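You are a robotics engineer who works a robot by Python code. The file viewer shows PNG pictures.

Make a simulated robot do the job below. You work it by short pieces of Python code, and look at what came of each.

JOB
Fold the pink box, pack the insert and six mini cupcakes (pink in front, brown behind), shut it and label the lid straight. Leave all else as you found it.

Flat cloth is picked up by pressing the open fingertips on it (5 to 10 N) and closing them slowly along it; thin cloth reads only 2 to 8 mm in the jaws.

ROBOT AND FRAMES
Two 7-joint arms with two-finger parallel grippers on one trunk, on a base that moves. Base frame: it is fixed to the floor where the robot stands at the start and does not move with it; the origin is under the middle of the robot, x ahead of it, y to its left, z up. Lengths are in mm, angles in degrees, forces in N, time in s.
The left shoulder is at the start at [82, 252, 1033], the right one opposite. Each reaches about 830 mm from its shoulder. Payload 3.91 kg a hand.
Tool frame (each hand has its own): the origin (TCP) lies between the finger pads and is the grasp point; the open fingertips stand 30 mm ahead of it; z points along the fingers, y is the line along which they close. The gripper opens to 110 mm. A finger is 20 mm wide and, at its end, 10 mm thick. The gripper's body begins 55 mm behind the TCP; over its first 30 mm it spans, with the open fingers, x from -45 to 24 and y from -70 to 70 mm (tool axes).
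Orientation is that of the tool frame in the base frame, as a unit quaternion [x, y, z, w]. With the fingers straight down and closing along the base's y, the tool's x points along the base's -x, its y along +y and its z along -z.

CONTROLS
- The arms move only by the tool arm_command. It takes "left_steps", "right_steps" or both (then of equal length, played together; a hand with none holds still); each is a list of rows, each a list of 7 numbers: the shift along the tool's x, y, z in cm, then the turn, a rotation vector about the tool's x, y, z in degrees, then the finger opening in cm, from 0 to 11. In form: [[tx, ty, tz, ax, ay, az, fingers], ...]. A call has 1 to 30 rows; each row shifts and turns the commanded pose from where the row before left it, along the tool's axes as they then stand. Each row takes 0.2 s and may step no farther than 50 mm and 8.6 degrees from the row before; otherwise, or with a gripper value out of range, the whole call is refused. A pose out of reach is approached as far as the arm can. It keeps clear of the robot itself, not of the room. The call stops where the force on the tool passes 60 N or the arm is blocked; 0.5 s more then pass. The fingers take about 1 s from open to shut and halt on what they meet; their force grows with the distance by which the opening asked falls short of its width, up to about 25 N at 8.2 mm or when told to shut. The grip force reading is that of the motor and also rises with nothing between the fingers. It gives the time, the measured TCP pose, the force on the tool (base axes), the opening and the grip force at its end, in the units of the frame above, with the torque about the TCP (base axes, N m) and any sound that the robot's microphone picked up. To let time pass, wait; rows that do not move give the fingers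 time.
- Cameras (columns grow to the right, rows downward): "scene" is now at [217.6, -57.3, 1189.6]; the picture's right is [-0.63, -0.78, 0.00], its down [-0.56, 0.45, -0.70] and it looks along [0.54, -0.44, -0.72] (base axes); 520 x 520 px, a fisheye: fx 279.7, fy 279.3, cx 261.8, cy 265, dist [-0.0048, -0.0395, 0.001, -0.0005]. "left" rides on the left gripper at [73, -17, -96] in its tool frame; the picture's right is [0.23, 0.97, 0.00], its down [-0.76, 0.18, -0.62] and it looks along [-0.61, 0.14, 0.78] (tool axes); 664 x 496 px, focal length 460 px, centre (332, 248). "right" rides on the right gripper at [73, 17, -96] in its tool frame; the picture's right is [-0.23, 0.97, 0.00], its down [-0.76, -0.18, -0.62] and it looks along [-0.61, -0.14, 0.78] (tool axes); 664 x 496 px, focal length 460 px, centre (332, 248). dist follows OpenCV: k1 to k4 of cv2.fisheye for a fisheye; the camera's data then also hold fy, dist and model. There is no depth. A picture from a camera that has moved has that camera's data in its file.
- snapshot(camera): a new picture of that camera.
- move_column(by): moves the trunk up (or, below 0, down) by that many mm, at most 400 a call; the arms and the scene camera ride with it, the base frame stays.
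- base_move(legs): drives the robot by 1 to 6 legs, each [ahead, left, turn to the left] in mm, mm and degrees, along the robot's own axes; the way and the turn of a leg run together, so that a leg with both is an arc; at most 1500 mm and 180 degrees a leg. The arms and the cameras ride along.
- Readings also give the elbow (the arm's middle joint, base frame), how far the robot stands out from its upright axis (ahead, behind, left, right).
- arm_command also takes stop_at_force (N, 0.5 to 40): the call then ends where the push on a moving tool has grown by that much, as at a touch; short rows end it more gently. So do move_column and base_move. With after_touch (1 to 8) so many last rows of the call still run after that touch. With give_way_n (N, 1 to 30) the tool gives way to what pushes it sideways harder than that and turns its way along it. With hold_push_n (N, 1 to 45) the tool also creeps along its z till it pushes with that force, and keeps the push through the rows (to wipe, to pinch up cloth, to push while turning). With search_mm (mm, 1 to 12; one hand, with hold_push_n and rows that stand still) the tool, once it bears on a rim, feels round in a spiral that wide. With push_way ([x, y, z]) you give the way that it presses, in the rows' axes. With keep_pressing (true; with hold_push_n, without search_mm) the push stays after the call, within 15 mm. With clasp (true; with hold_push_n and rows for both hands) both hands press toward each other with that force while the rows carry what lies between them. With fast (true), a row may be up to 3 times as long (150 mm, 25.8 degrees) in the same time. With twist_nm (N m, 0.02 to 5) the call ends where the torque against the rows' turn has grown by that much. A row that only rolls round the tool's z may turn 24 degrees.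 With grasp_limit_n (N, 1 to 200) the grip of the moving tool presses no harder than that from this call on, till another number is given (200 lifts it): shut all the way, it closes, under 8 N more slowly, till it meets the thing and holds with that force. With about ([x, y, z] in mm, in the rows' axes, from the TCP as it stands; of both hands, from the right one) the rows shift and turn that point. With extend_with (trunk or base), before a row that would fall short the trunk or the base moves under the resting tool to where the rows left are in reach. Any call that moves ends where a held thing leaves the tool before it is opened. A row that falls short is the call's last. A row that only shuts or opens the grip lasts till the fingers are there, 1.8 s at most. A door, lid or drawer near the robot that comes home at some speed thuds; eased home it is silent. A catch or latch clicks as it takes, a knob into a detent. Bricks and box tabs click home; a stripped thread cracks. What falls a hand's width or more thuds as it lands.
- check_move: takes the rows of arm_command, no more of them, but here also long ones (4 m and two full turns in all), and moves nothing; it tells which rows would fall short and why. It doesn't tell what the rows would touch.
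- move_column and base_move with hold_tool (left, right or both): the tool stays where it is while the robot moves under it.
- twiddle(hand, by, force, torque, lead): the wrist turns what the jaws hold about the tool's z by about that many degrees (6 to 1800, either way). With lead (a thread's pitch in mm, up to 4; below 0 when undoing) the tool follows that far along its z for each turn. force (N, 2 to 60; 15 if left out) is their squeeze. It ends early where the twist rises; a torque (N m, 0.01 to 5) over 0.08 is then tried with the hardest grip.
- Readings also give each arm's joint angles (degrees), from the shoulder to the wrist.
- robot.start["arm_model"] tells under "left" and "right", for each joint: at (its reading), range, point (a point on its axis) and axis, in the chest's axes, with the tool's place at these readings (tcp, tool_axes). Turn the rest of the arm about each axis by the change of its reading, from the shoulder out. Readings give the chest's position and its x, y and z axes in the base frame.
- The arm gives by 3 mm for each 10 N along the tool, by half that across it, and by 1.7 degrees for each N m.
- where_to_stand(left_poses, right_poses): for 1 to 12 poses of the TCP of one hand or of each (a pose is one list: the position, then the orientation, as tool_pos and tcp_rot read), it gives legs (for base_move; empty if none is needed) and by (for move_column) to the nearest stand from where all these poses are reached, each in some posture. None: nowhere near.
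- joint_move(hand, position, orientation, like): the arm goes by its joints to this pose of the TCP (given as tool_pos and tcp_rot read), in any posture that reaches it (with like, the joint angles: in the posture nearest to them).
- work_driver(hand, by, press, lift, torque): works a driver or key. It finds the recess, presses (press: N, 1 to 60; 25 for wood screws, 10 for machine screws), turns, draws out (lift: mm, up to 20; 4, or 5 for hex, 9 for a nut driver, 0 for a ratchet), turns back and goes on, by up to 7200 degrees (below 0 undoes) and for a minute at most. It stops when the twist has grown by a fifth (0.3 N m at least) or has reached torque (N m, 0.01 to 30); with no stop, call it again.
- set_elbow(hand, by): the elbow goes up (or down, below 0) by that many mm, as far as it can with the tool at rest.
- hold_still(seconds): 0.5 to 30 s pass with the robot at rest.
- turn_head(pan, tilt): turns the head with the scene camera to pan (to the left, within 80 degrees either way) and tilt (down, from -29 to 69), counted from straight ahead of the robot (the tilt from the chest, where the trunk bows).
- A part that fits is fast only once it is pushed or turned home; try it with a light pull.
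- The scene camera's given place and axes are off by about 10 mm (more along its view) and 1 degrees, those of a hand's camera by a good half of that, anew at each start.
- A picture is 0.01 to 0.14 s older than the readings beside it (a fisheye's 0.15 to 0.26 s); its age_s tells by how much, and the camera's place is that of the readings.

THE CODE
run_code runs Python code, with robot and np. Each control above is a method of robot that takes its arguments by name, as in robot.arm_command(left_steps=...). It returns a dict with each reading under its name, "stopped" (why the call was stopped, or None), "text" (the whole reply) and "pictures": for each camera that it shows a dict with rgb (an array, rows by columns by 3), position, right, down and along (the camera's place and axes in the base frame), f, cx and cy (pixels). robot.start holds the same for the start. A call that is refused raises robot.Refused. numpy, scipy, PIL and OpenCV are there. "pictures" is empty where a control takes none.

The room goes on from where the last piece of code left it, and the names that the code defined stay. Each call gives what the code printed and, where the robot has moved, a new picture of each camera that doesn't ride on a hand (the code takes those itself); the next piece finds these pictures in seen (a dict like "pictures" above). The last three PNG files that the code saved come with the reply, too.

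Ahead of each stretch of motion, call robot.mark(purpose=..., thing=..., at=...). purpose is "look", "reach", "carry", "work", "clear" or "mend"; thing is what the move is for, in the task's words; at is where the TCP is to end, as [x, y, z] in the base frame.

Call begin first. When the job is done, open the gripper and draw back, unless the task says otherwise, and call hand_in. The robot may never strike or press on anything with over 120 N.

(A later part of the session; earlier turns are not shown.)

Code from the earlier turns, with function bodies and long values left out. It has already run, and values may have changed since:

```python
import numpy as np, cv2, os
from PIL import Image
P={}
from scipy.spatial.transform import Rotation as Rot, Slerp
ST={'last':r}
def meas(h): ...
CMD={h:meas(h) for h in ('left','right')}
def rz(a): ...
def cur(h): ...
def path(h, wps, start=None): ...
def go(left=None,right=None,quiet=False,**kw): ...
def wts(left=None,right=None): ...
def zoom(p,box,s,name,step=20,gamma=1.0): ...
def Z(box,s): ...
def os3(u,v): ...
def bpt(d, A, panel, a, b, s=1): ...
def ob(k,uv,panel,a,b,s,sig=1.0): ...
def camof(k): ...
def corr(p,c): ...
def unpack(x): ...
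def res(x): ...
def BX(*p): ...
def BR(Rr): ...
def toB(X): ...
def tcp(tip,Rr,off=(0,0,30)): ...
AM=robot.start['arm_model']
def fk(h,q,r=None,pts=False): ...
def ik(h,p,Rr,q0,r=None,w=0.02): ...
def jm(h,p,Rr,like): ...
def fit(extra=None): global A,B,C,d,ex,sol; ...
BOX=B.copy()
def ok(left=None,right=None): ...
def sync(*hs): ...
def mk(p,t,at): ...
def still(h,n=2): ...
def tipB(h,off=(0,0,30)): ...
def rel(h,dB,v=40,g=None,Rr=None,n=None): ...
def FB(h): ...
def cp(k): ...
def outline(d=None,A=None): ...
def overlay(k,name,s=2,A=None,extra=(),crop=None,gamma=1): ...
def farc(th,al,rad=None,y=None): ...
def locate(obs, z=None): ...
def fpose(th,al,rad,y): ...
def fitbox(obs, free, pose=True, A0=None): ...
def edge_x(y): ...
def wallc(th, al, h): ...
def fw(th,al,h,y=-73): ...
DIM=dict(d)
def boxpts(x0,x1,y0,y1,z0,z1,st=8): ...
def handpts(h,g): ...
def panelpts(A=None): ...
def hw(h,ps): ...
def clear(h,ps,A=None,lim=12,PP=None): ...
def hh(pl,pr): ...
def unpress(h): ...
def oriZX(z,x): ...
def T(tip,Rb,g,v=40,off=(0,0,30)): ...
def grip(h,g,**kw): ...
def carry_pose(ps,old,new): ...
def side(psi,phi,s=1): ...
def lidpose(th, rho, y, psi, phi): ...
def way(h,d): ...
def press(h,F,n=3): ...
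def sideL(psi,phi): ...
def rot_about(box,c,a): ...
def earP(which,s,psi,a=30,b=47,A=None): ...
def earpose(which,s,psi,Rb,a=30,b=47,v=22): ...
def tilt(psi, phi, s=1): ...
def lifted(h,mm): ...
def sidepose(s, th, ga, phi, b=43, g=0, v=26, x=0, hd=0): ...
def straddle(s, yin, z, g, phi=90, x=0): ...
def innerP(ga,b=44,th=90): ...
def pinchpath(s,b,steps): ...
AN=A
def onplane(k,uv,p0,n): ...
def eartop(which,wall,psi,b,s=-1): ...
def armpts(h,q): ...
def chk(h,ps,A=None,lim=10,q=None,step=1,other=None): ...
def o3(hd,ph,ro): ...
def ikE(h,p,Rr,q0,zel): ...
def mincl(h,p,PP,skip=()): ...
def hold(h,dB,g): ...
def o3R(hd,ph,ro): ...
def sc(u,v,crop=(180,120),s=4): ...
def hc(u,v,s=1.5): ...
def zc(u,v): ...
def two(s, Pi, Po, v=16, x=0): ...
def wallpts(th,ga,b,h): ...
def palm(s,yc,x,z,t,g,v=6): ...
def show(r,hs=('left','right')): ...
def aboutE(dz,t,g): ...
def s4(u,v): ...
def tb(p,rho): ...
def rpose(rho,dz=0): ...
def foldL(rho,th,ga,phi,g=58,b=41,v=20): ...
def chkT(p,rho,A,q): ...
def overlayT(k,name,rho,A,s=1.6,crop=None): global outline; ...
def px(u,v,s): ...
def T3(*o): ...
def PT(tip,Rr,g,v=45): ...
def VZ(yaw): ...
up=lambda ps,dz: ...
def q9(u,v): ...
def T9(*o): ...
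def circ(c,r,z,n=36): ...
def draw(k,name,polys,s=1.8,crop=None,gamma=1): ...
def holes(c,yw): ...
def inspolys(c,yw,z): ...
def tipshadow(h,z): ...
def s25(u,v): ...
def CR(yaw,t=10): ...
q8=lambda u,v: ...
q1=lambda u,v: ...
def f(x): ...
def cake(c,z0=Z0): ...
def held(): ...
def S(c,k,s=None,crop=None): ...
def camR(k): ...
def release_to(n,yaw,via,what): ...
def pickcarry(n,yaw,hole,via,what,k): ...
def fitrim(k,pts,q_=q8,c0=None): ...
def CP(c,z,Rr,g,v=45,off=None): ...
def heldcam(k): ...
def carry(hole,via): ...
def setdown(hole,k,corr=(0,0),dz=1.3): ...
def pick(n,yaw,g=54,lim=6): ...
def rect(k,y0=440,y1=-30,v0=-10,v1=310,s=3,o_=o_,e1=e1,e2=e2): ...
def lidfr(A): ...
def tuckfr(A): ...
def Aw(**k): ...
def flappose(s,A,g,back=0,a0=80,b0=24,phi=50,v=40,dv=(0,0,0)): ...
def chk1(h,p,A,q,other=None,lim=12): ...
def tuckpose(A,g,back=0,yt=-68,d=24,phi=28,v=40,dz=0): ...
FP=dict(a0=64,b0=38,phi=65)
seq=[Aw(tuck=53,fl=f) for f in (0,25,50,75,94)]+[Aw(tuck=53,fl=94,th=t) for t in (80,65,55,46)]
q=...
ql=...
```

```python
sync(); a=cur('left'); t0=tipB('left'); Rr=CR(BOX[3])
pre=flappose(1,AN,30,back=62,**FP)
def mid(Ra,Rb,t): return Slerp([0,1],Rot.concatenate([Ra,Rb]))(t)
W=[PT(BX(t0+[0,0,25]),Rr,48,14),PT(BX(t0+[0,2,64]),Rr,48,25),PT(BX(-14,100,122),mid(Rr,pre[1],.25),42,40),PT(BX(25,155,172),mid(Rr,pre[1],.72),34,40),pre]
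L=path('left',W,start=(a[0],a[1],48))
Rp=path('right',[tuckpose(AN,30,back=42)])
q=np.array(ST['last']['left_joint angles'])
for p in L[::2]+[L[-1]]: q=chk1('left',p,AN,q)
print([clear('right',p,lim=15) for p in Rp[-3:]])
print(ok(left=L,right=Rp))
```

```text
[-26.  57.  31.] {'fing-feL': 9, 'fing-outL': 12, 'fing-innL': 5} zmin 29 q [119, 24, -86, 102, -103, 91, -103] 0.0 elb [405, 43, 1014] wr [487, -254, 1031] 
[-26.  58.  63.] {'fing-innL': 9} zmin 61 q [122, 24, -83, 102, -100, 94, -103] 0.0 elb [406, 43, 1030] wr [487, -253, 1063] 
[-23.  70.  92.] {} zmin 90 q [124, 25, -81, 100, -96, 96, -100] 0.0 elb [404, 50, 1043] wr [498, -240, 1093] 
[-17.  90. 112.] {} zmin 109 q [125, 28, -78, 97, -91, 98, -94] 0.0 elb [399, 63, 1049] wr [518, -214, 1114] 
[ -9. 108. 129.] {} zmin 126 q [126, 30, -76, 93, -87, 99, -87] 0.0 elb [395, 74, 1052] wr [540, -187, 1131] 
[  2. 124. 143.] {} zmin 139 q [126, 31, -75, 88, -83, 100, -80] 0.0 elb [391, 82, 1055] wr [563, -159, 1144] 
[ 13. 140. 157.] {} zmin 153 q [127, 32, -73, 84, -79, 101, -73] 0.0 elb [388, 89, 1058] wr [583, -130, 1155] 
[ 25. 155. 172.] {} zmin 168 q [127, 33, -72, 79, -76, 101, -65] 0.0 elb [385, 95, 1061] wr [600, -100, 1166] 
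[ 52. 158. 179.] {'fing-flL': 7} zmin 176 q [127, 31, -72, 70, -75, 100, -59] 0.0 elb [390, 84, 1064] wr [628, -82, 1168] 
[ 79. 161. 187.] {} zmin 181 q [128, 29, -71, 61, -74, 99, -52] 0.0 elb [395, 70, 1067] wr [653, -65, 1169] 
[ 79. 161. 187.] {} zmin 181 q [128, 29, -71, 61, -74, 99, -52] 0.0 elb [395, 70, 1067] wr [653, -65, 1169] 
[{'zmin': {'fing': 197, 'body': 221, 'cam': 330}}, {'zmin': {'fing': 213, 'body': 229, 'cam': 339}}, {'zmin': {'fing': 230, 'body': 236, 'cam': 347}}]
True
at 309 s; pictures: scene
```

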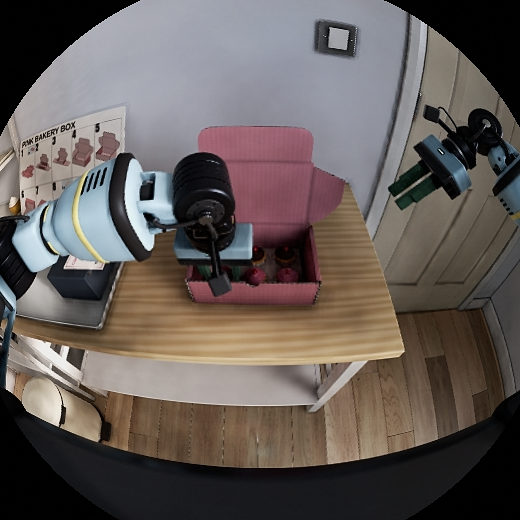

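```python
pre=flappose(1,AN,30,back=66,**FP)
W=[PT(BX(t0+[0,0,25]),Rr,48,14),PT(BX(t0+[0,2,64]),Rr,48,25),PT(BX(-14,100,124),mid(Rr,pre[1],.25),42,40),PT(BX(25,162,182),mid(Rr,pre[1],.72),34,40),pre]
L=path('left',W,start=(a[0],a[1],48))
mk('clear','pink mini cupcake',a[0]+[0,0,64])
r=go(left=[(a[0],a[1],48)],quiet=True)
r=go(left=L[:5],quiet=True)
if r['stopped'] is None and ok(left=L[5:],right=Rp):
    mk('reach','tuck flap of the lid',tuckpose(AN,30)[0])
    r=go(left=L[5:],right=Rp)
S('right','r103',0); S('left','l103',0); S('scene','s103',0)
overlay('r103','o1',1.6,gamma=.7); overlay('l103','o2',1.6,gamma=.7); overlay('s103','o3',4,crop=(140,90,390,320),gamma=.8)
```

```text
t 314.3 stopped: None
  left [ 637.7 -143.5  999.7] z [-0.09, -0.42, -0.9] y [-1.0, 0.04, 0.07] F [0.0, 0.0, 0.6] w 30.3 gf 0.0
  right [ 627.  -450.7 1037. ] z [0.0, 0.88, -0.47] y [1.0, -0.04, -0.07] F [0.4, 0.2, -0.1] w 29.8 gf 0.1
  > left joints allow a turn about the tool's z of: [120.0, -230.0]
  > right joints allow a turn about the tool's z of: [260.0, -120.0]
  > stops so far: 1, the hardest at 61 N
at 314 s; pictures: scene, o1.png, o2.png, o3.png
```

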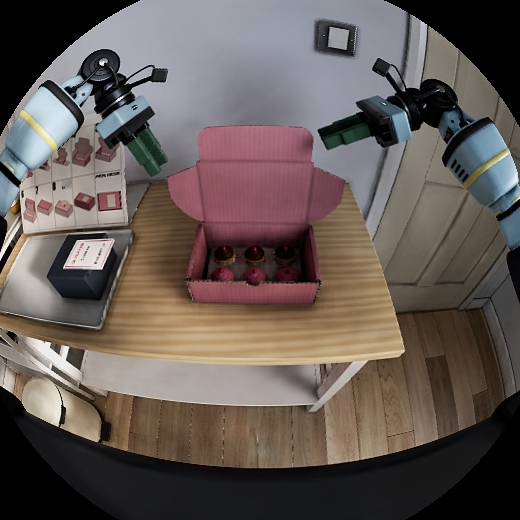

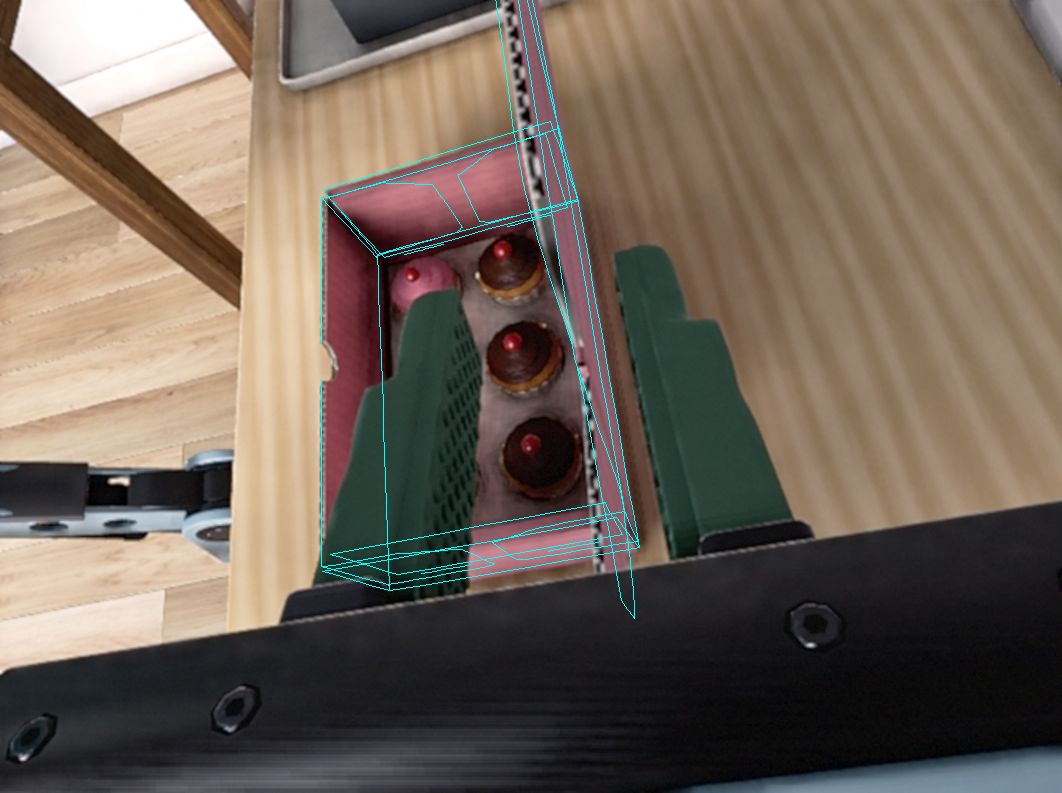

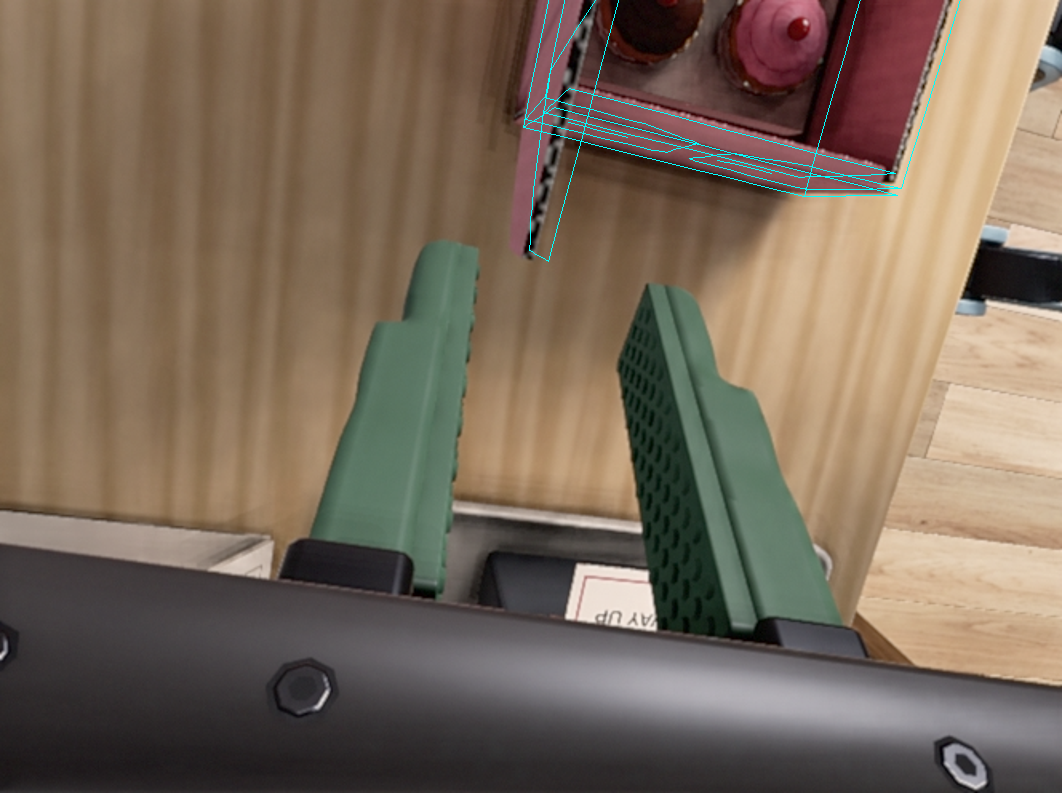

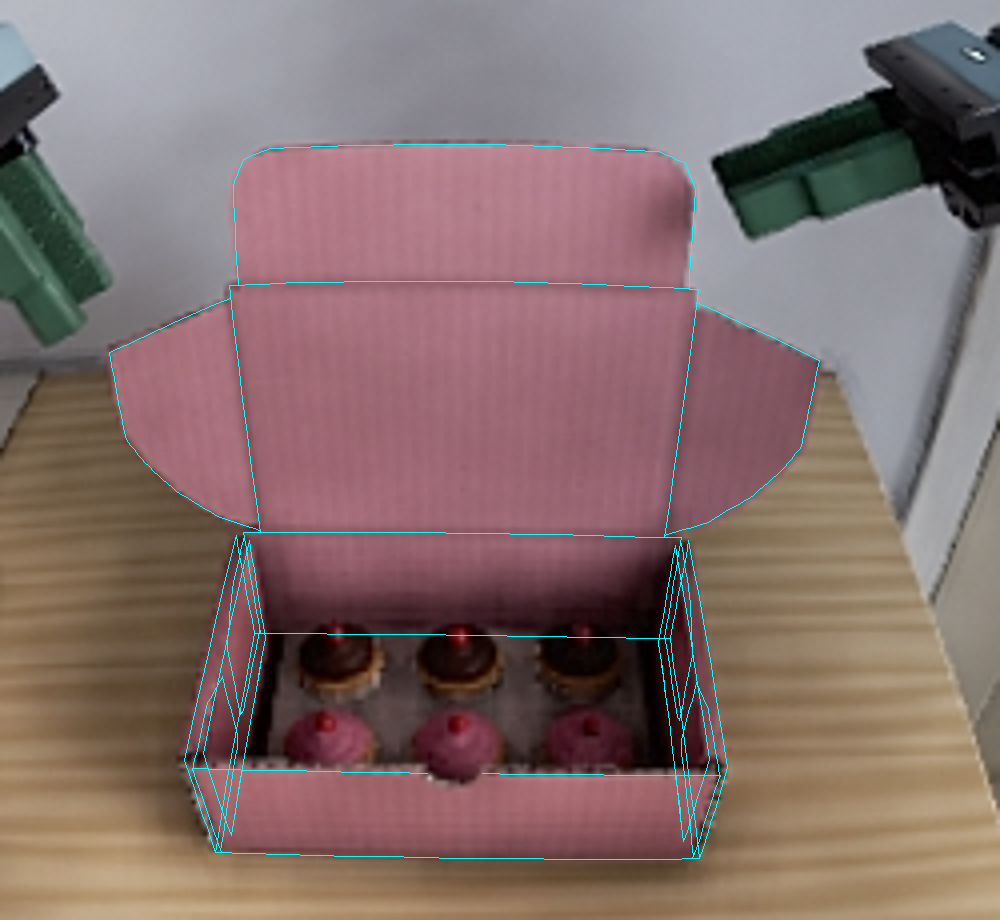

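```python
AN['lid']=-1.8
sync('right')
ps=path('right',[tuckpose(AN,22,v=15)])
mk('reach','tuck flap of the lid',ps[-1][0])
r=go(right=ps,quiet=True); print(tipB('right'),FB('right'),r['stopped'])
r=grip('right',0,quiet=True); print(tipB('right'),FB('right'),r['right_gripper_width'],r['right_gripper_force'])
fold=[tuckpose(Aw(tuck=t),0,dz=-1.0*min(1,t/30))[:3] for t in np.linspace(0,52,8)[1:]]
if r['stopped'] is None and 0.5<r['right_gripper_width']<5 and ok(right=fold):
    mk('work','tuck flap of the lid',tuckpose(Aw(tuck=103),0)[0])
    r=go(right=fold,quiet=True); print(tipB('right'),FB('right'),r['right_gripper_width'],r['stopped'],r['right_wrist_torque'] if 'right_wrist_torque' in r else r.keys())
S('right','r104',0); S('left','l104',0); S('scene','s104',0)
A=Aw(tuck=52); overlay('r104','o1',1.6,A=A,gamma=.7); overlay('l104','o2',1.6,A=A,gamma=.7); overlay('s104','o3',4,A=A,crop=(140,90,390,320),gamma=.8)
```

```text
[ 83.8 -68.  220.2] [-0.6 -0.1 -0.6] None
[ 83.9 -67.9 220.1] [0.8 0.2 0.2] 2.2 24.6
[ 63.6 -67.3 213.3] [ 0.  -0.3  0.6] 2.2 None dict_keys(['stopped', 'text', 'time', 'left_tool_pos', 'left_tcp_rot', 'left_wrist_force', 'left_ft_torque', 'left_gripper_width', 'left_gripper_force', 'left_joint angles', 'left_elbow', 'right_tool_pos', 'right_tcp_rot', 'right_wrist_force', 'right_ft_torque', 'right_gripper_width', 'right_gripper_force', 'right_joint angles', 'right_elbow', "right joints allow a turn about the tool's z of", 'trunk travel left (down, up)', 'robot x, y, heading', 'stands out', 'chest position', 'chest axes', 'head pan, tilt', 'stops so far', 'pictures'])
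at 318 s; pictures: scene, o1.png, o2.png, o3.png
```

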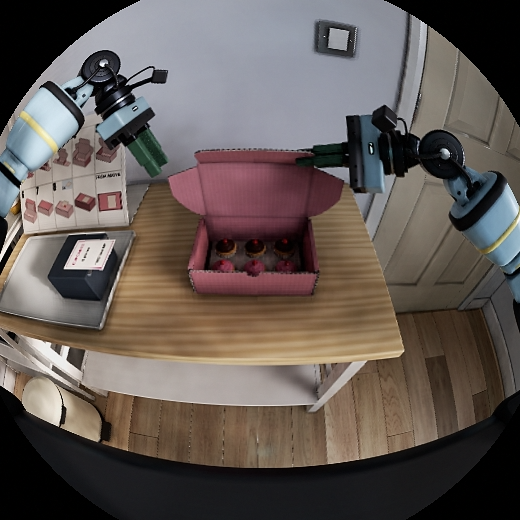

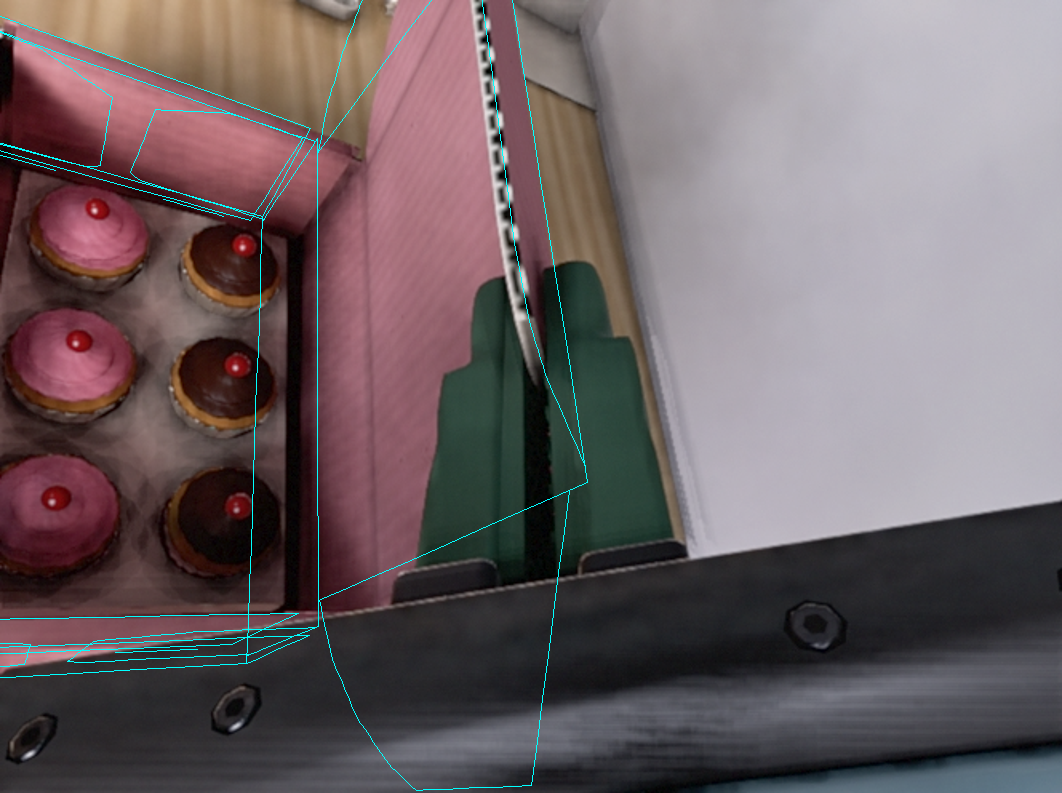

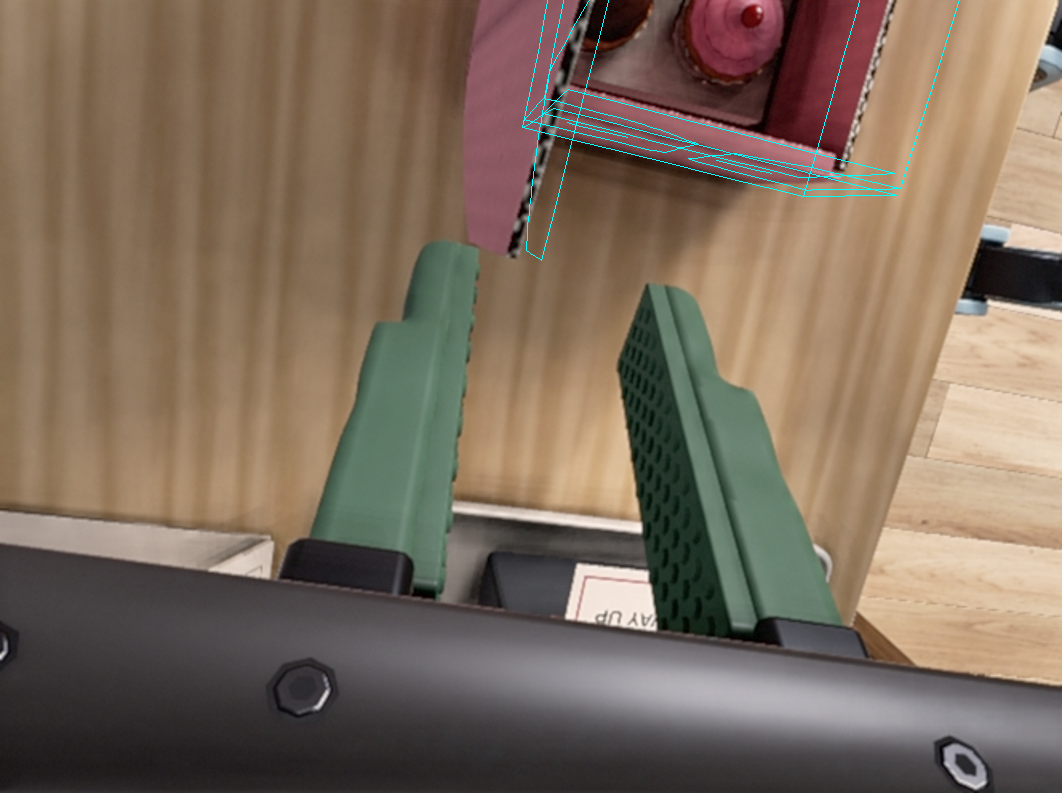

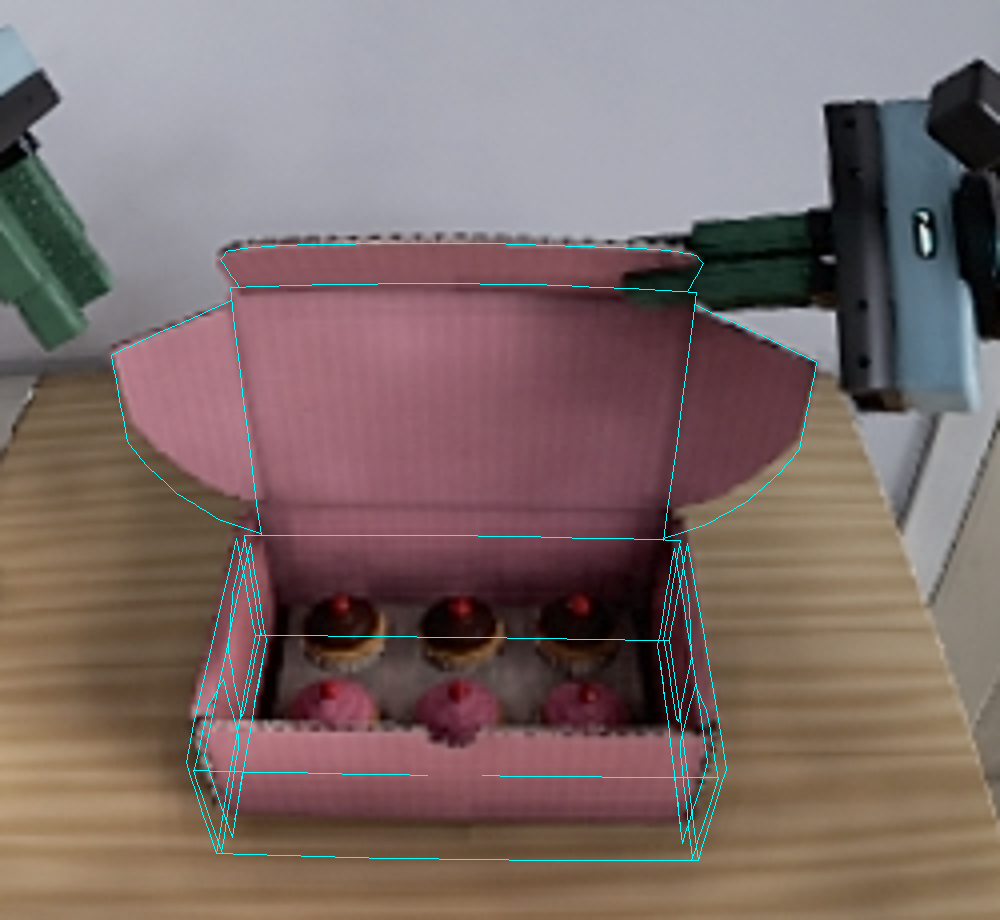

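```python
S('scene','s104b',0)
Image.fromarray(P['s104b']['rgb']).crop((160,130,360,310)).resize((1200,1080),Image.BICUBIC).save('o1.png')
Image.fromarray(P['r104']['rgb']).resize((1328,992),Image.BICUBIC).save('o2.png')
Image.fromarray(P['l104']['rgb']).crop((260,0,620,200)).resize((1440,800),Image.BICUBIC).save('o3.png')
print(ST['last']['right_ft_torque'],ST['last']['right_joint angles'])
```

```text
[-0.02, 0.23, -0.07] [103.8, 41.8, -56.6, 98.8, -77.3, 43.7, -75.6]
at 318 s; pictures: o1.png, o2.png, o3.png
```

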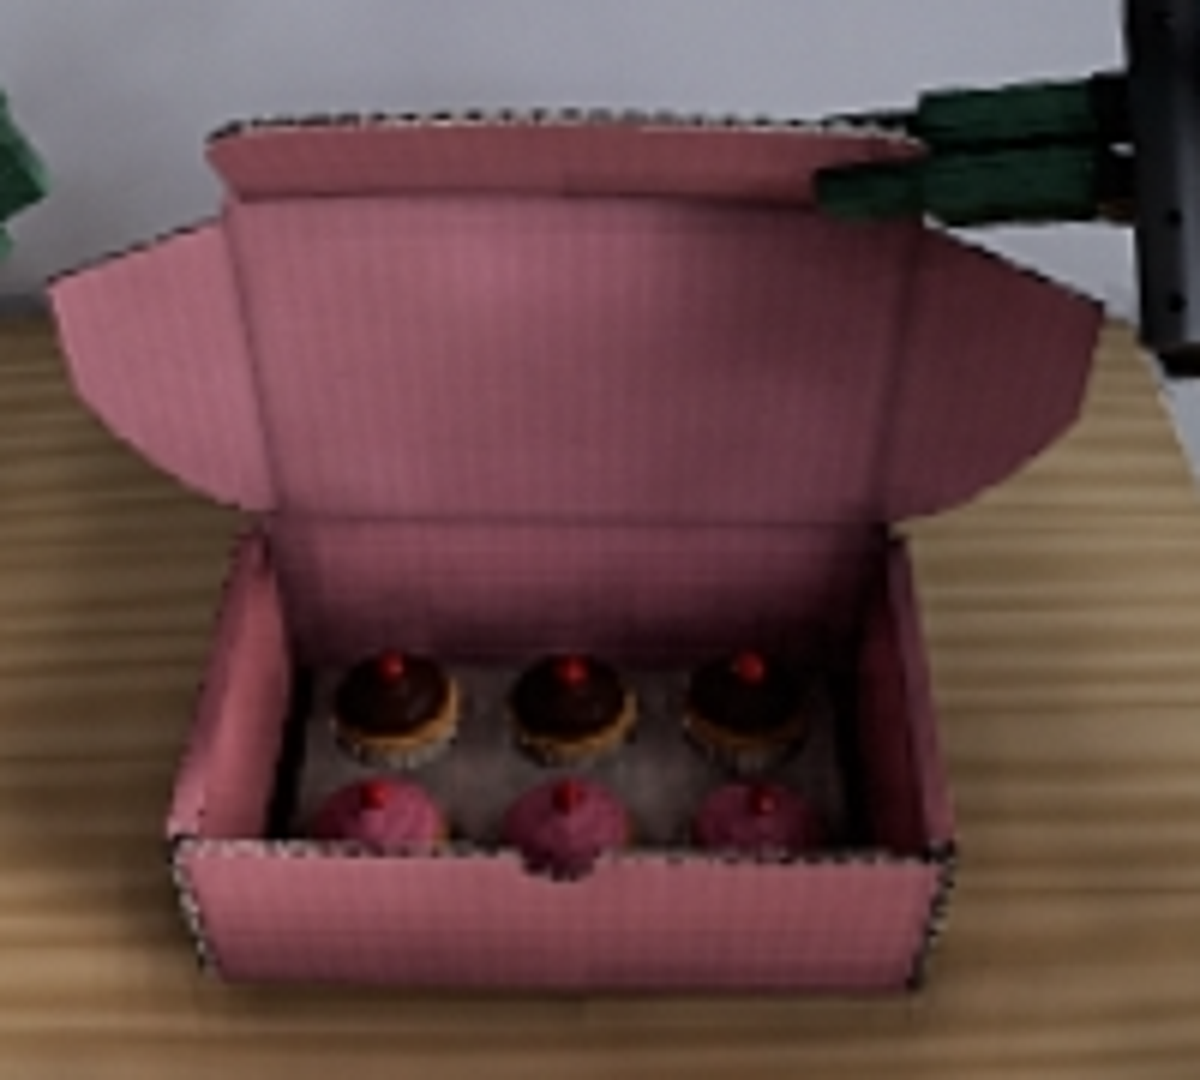

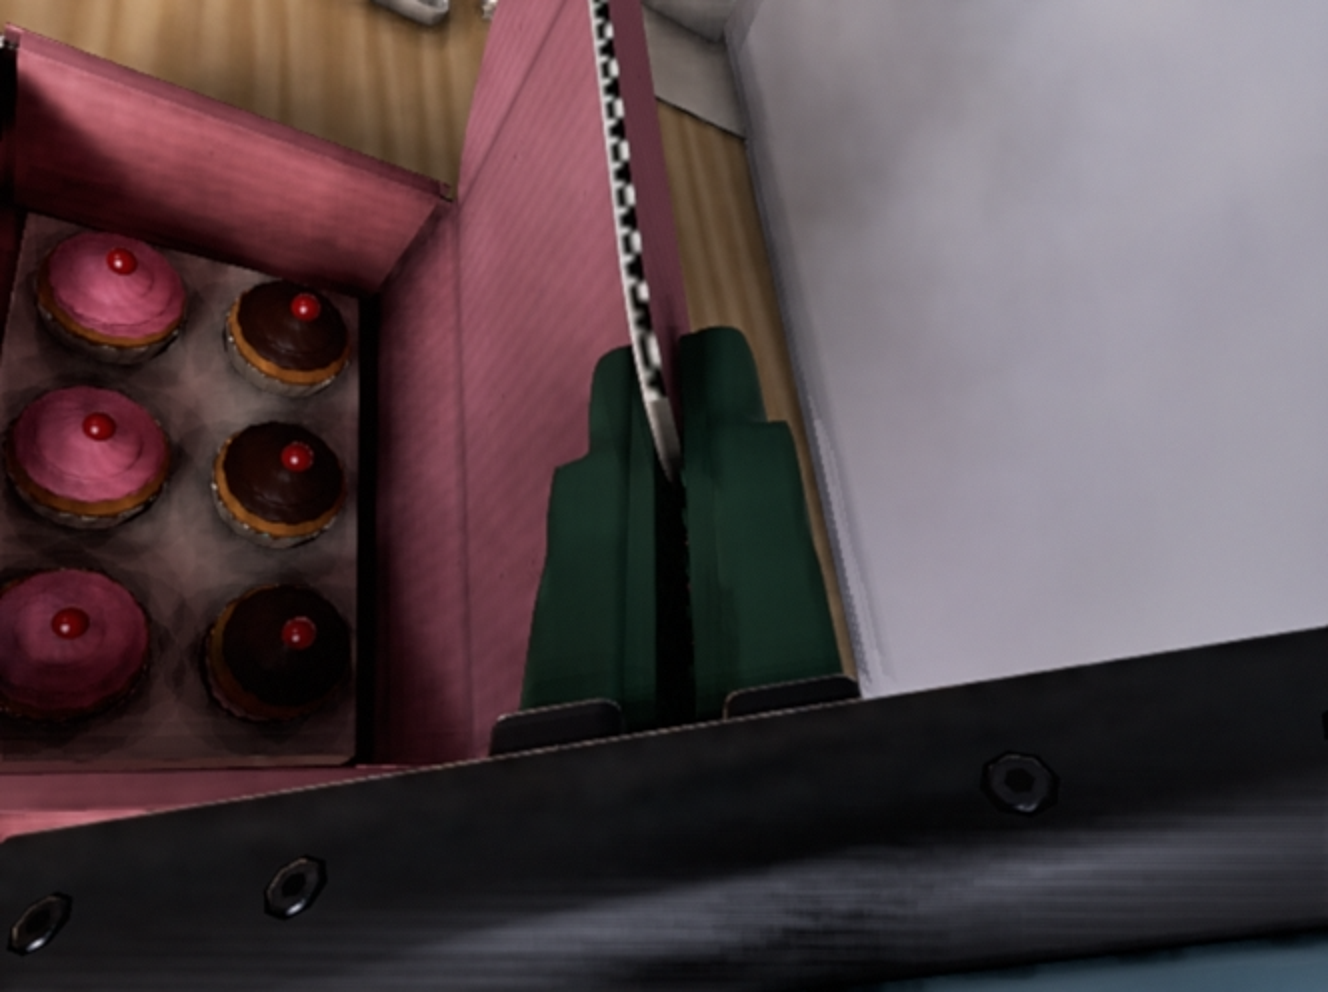

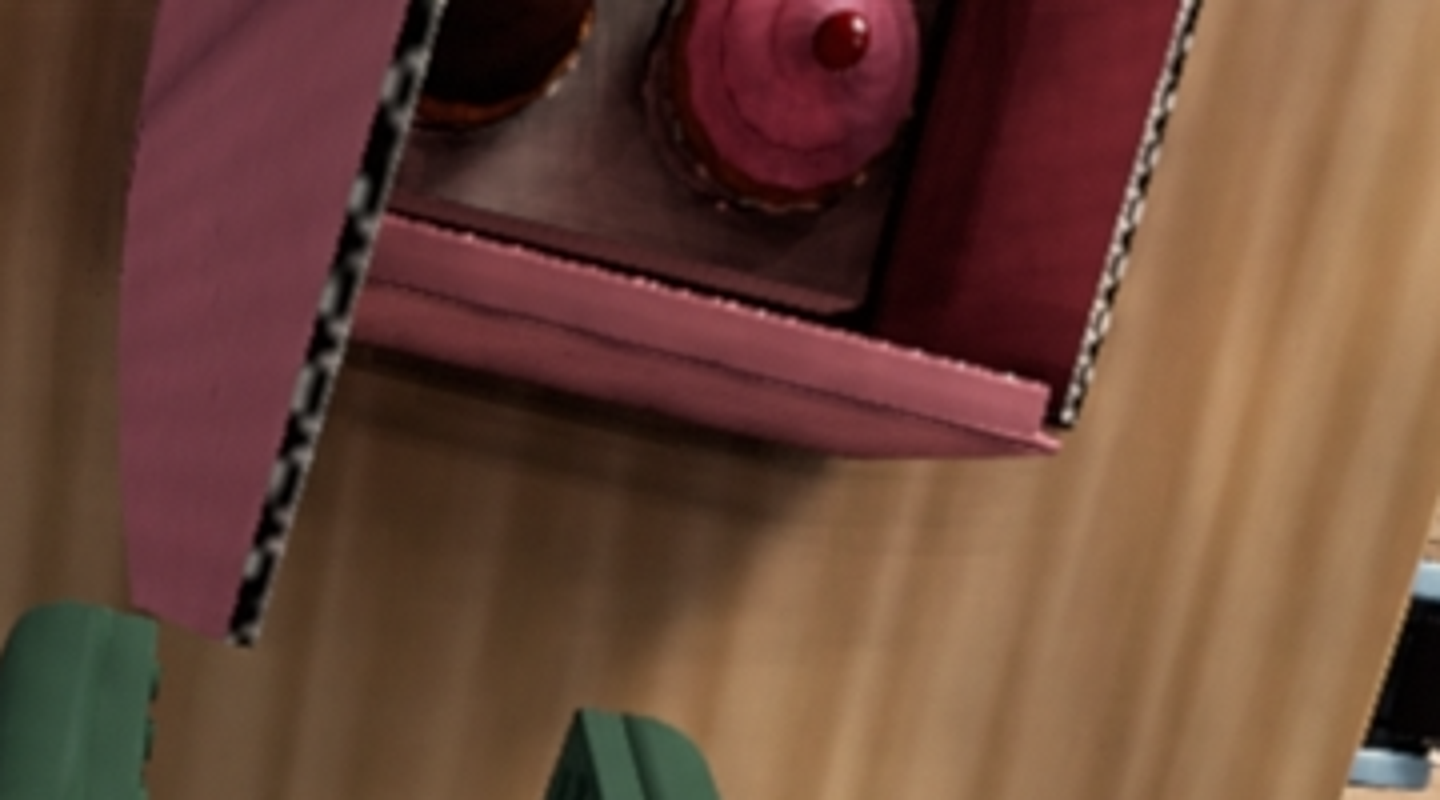

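```python
def q6(u,v): a=px(u,v,6); return (a[0]+160,a[1]+130)
def q4(u,v): a=px(u,v,4); return (a[0]+260,a[1])
obs=[('s104b',q6(172,836),'out','-Do','Ho',1),('s104b',q6(953,848),'out','-Do','Ho',-1),
     ('s104b',q6(205,975),'out','-Do',0,1),('s104b',q6(920,990),'out','-Do',0,-1),
     ('s104b',q6(50,286),'fl','Fa','Fl',1),('s104b',q6(1104,307),'fl','Fa','Fl',-1),
     ('s104b',q6(275,514),'lid',0,'Lw',1),('s104b',q6(880,524),'lid',0,'Lw',-1),
     ('l104',q4(1055,443),'out','-Do','Ho',1),('l104',q4(243,642),'fl','Fa','Fl',1),('l104',q4(1068,424),'front','Hf','We',1),
     ('r104',px(8,28,2),'out','-Do','Ho',1),('r104',px(449,186,2),'out','Do','Ho',1),('r104',px(458,205,2),'lid',0,'Lw',1)]
b,A=fitbox(obs,['lid','back'],A0=Aw(tuck=40,lid=10))
```

```text
pose [ 573.4 -315.9   -2.2] {'lid': 5.9, 'back': 88.5} res [ 0.6 -0.6  1.  -1.4  1.9 -0.3 -0.  -1.7  0.3 -0.9 -0.9 -3.1  1.   0.6
 -2.2 -0.3  1.5  1.3  0.6 -1.2  0.8  1.9  0.9 -1.3  1.8 -1.2 -0.6  3.2]
at 318 s; pictures: none, as the robot has not moved
```

```python
OLDBOX=BOX.copy(); OLDAN=dict(AN)
cre=BX(tuckfr(Aw(tuck=52))[0]+[0,0,-1]); ax=rz(BOX[3]).apply([0,-1,0])
BOX[[0,1,3]]=b; AN.update(back=88.0,lid=6.4,tuck=43)
p0,R0=meas('right'); creH=CMD['right'][1].inv().apply(cre-CMD['right'][0])   # crease point in tool axes
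def foldrows(deg,n):
    p0,R0=CMD['right']; c=p0+R0.apply(creH); out=[]
    for t in np.linspace(0,deg,n+1)[1:]:
        Q=Rot.from_rotvec(ax*np.radians(t)); out.append((c+Q.apply(p0-c),Q*R0,0))
    return out
sync('right')
ps=still('right',2)+foldrows(29,5)
print(ok(right=foldrows(58,10)))
r=go(right=ps,hold_push_n=7,keep_pressing=True,push_way=way('right',[0,0,-1]),quiet=True)
p,Rm=meas('right'); print(toB(p+Rm.apply(creH)),FB('right'),r['right_ft_torque'],r['right_gripper_width'],r['stopped'],r['right_joint angles'])
S('right','r105',0); S('scene','s105',0)
A=Aw(tuck=72); overlay('r105','o1',1.6,A=A,gamma=.7); overlay('s105','o3',4,A=A,crop=(140,90,390,320),gamma=.8)
```

```text
True
[ 56.5   1.8 195.5] [ 0.4 -1.2 -0.1] [0.0, 0.19, 0.05] 2.2 None [92.8, 44.2, -53.2, 106.6, -86.0, 27.2, -98.1]
at 320 s; pictures: scene, o1.png, o3.png
```

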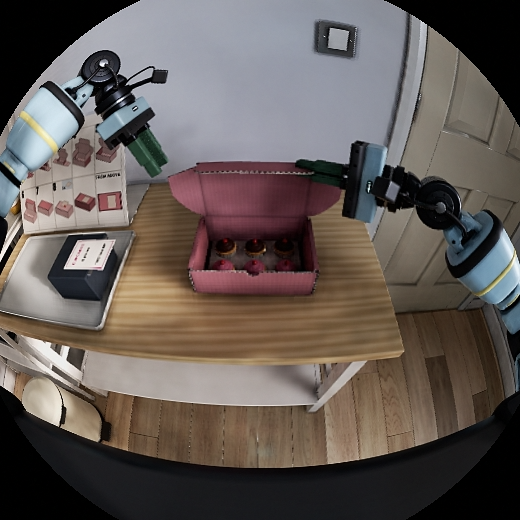

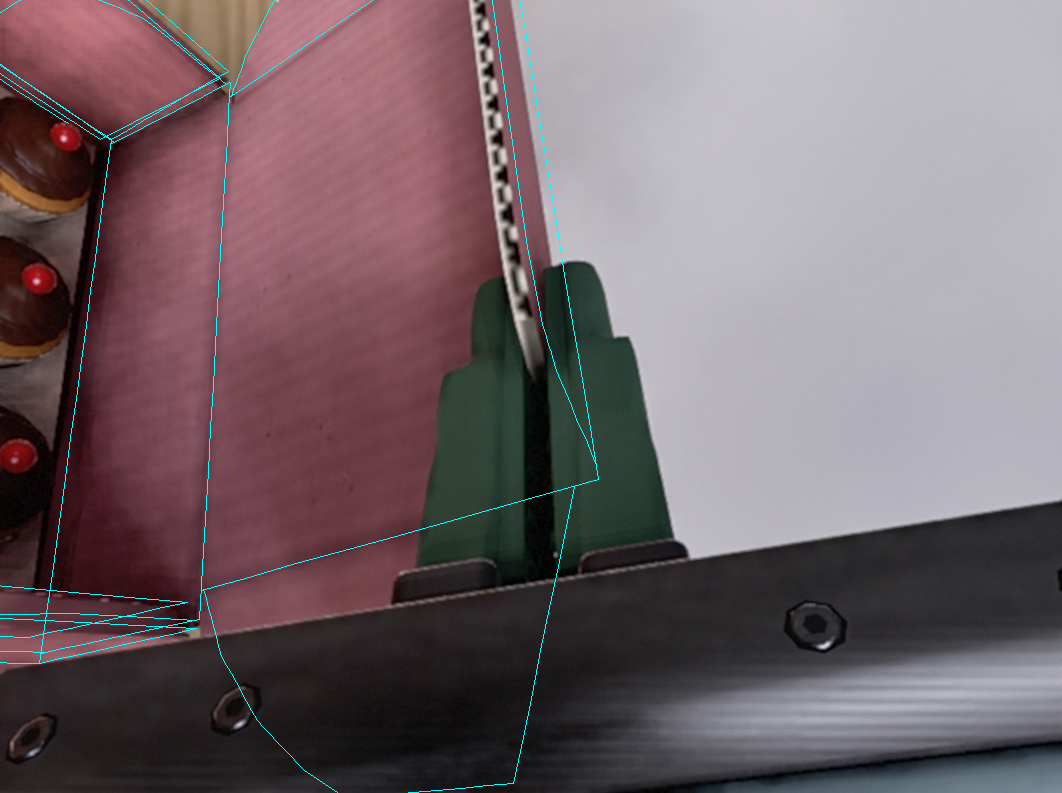

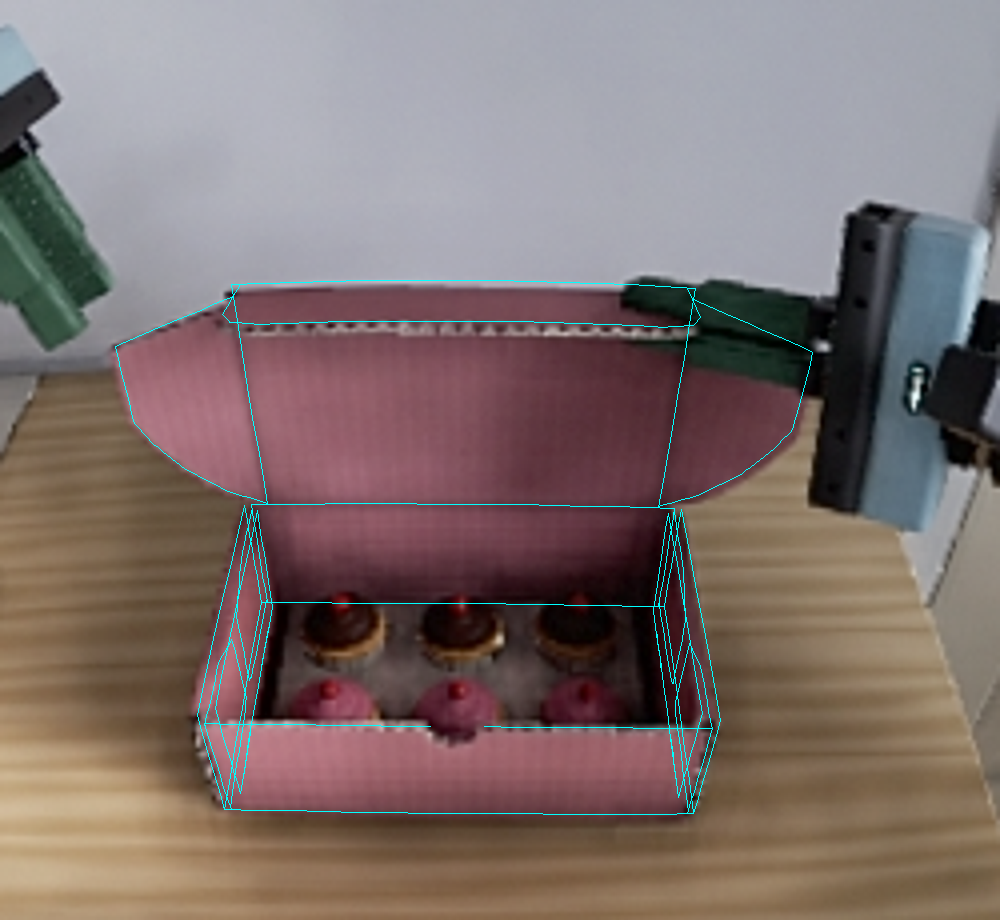

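```python
print(r['text'][:900])
ps=foldrows(30,5)
r=go(right=ps,hold_push_n=7,keep_pressing=True,push_way=way('right',[0,0,-1]),quiet=True)
p,Rm=meas('right'); print(toB(p+Rm.apply(creH)),FB('right'),r['right_ft_torque'],r['right_gripper_width'],r['stopped'],r['right_joint angles'])
ex=rz(-BOX[3]).apply(Rm.apply([np.cos(np.radians(28)),0,-np.sin(np.radians(28))])); print(ex,np.degrees(np.arctan2(ex[2],ex[0]))%360)
S('right','r106',0); S('scene','s106',0); S('left','l106',0)
A=Aw(tuck=102); overlay('r106','o1',1.6,A=A,gamma=.7); overlay('l106','o2',1.6,A=A,gamma=.7); overlay('s106','o3',4,A=A,crop=(140,90,390,320),gamma=.8)
```

```text
time: 319.6
left_tool_pos: [637.7, -143.6, 999.7]
left_tcp_rot: [-0.681, 0.7, -0.122, -0.18]
left_wrist_force: [-0.4, -1.1, -0.4]
left_ft_torque: [0.0, 0.02, 0.01]
left_gripper_width: 30.3
left_gripper_force: 0.0
left_joint angles: [128.0, 28.4, -70.6, 59.6, -74.1, 99.8, -52.4]
left_elbow: [396.3, 69.8, 1067.6]
right_tool_pos: [588.5, -408.9, 988.0]
right_tcp_rot: [0.272, 0.696, 0.657, 0.101]
right_wrist_force: [0.4, -1.2, -0.1]
right_still pressing with: 7
right_ft_torque: [0.0, 0.19, 0.05]
right_gripper_width: 2.2
right_gripper_force: 25.3
right_joint angles: [92.8, 44.2, -53.2, 106.6, -86.0, 27.2, -98.1]
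right_elbow: [281.2, -779.1, 918.7]
right joints allow a turn about the tool's z of: [360.0, -70.0]
trunk travel left (down, up): [-295.0, 219.0]
robot x, y, heading: [-3.6, -299.9, -2.4]
stands out: [704.0, 316.0, 461.0, 546.0]
chest position: [57.0, -302.6, 1047.9]
chest axes: [[0.8
[ 54.8  -0.3 195.4] [-1.2 -0.6 -0.3] [-0.23, 0.19, 0.07] 2.2 None [74.2, 35.2, -37.1, 104.1, -71.6, 25.1, -153.2]
[-1.   0.  -0.3] 195.98702299524254
at 321 s; pictures: scene, o1.png, o2.png, o3.png
```

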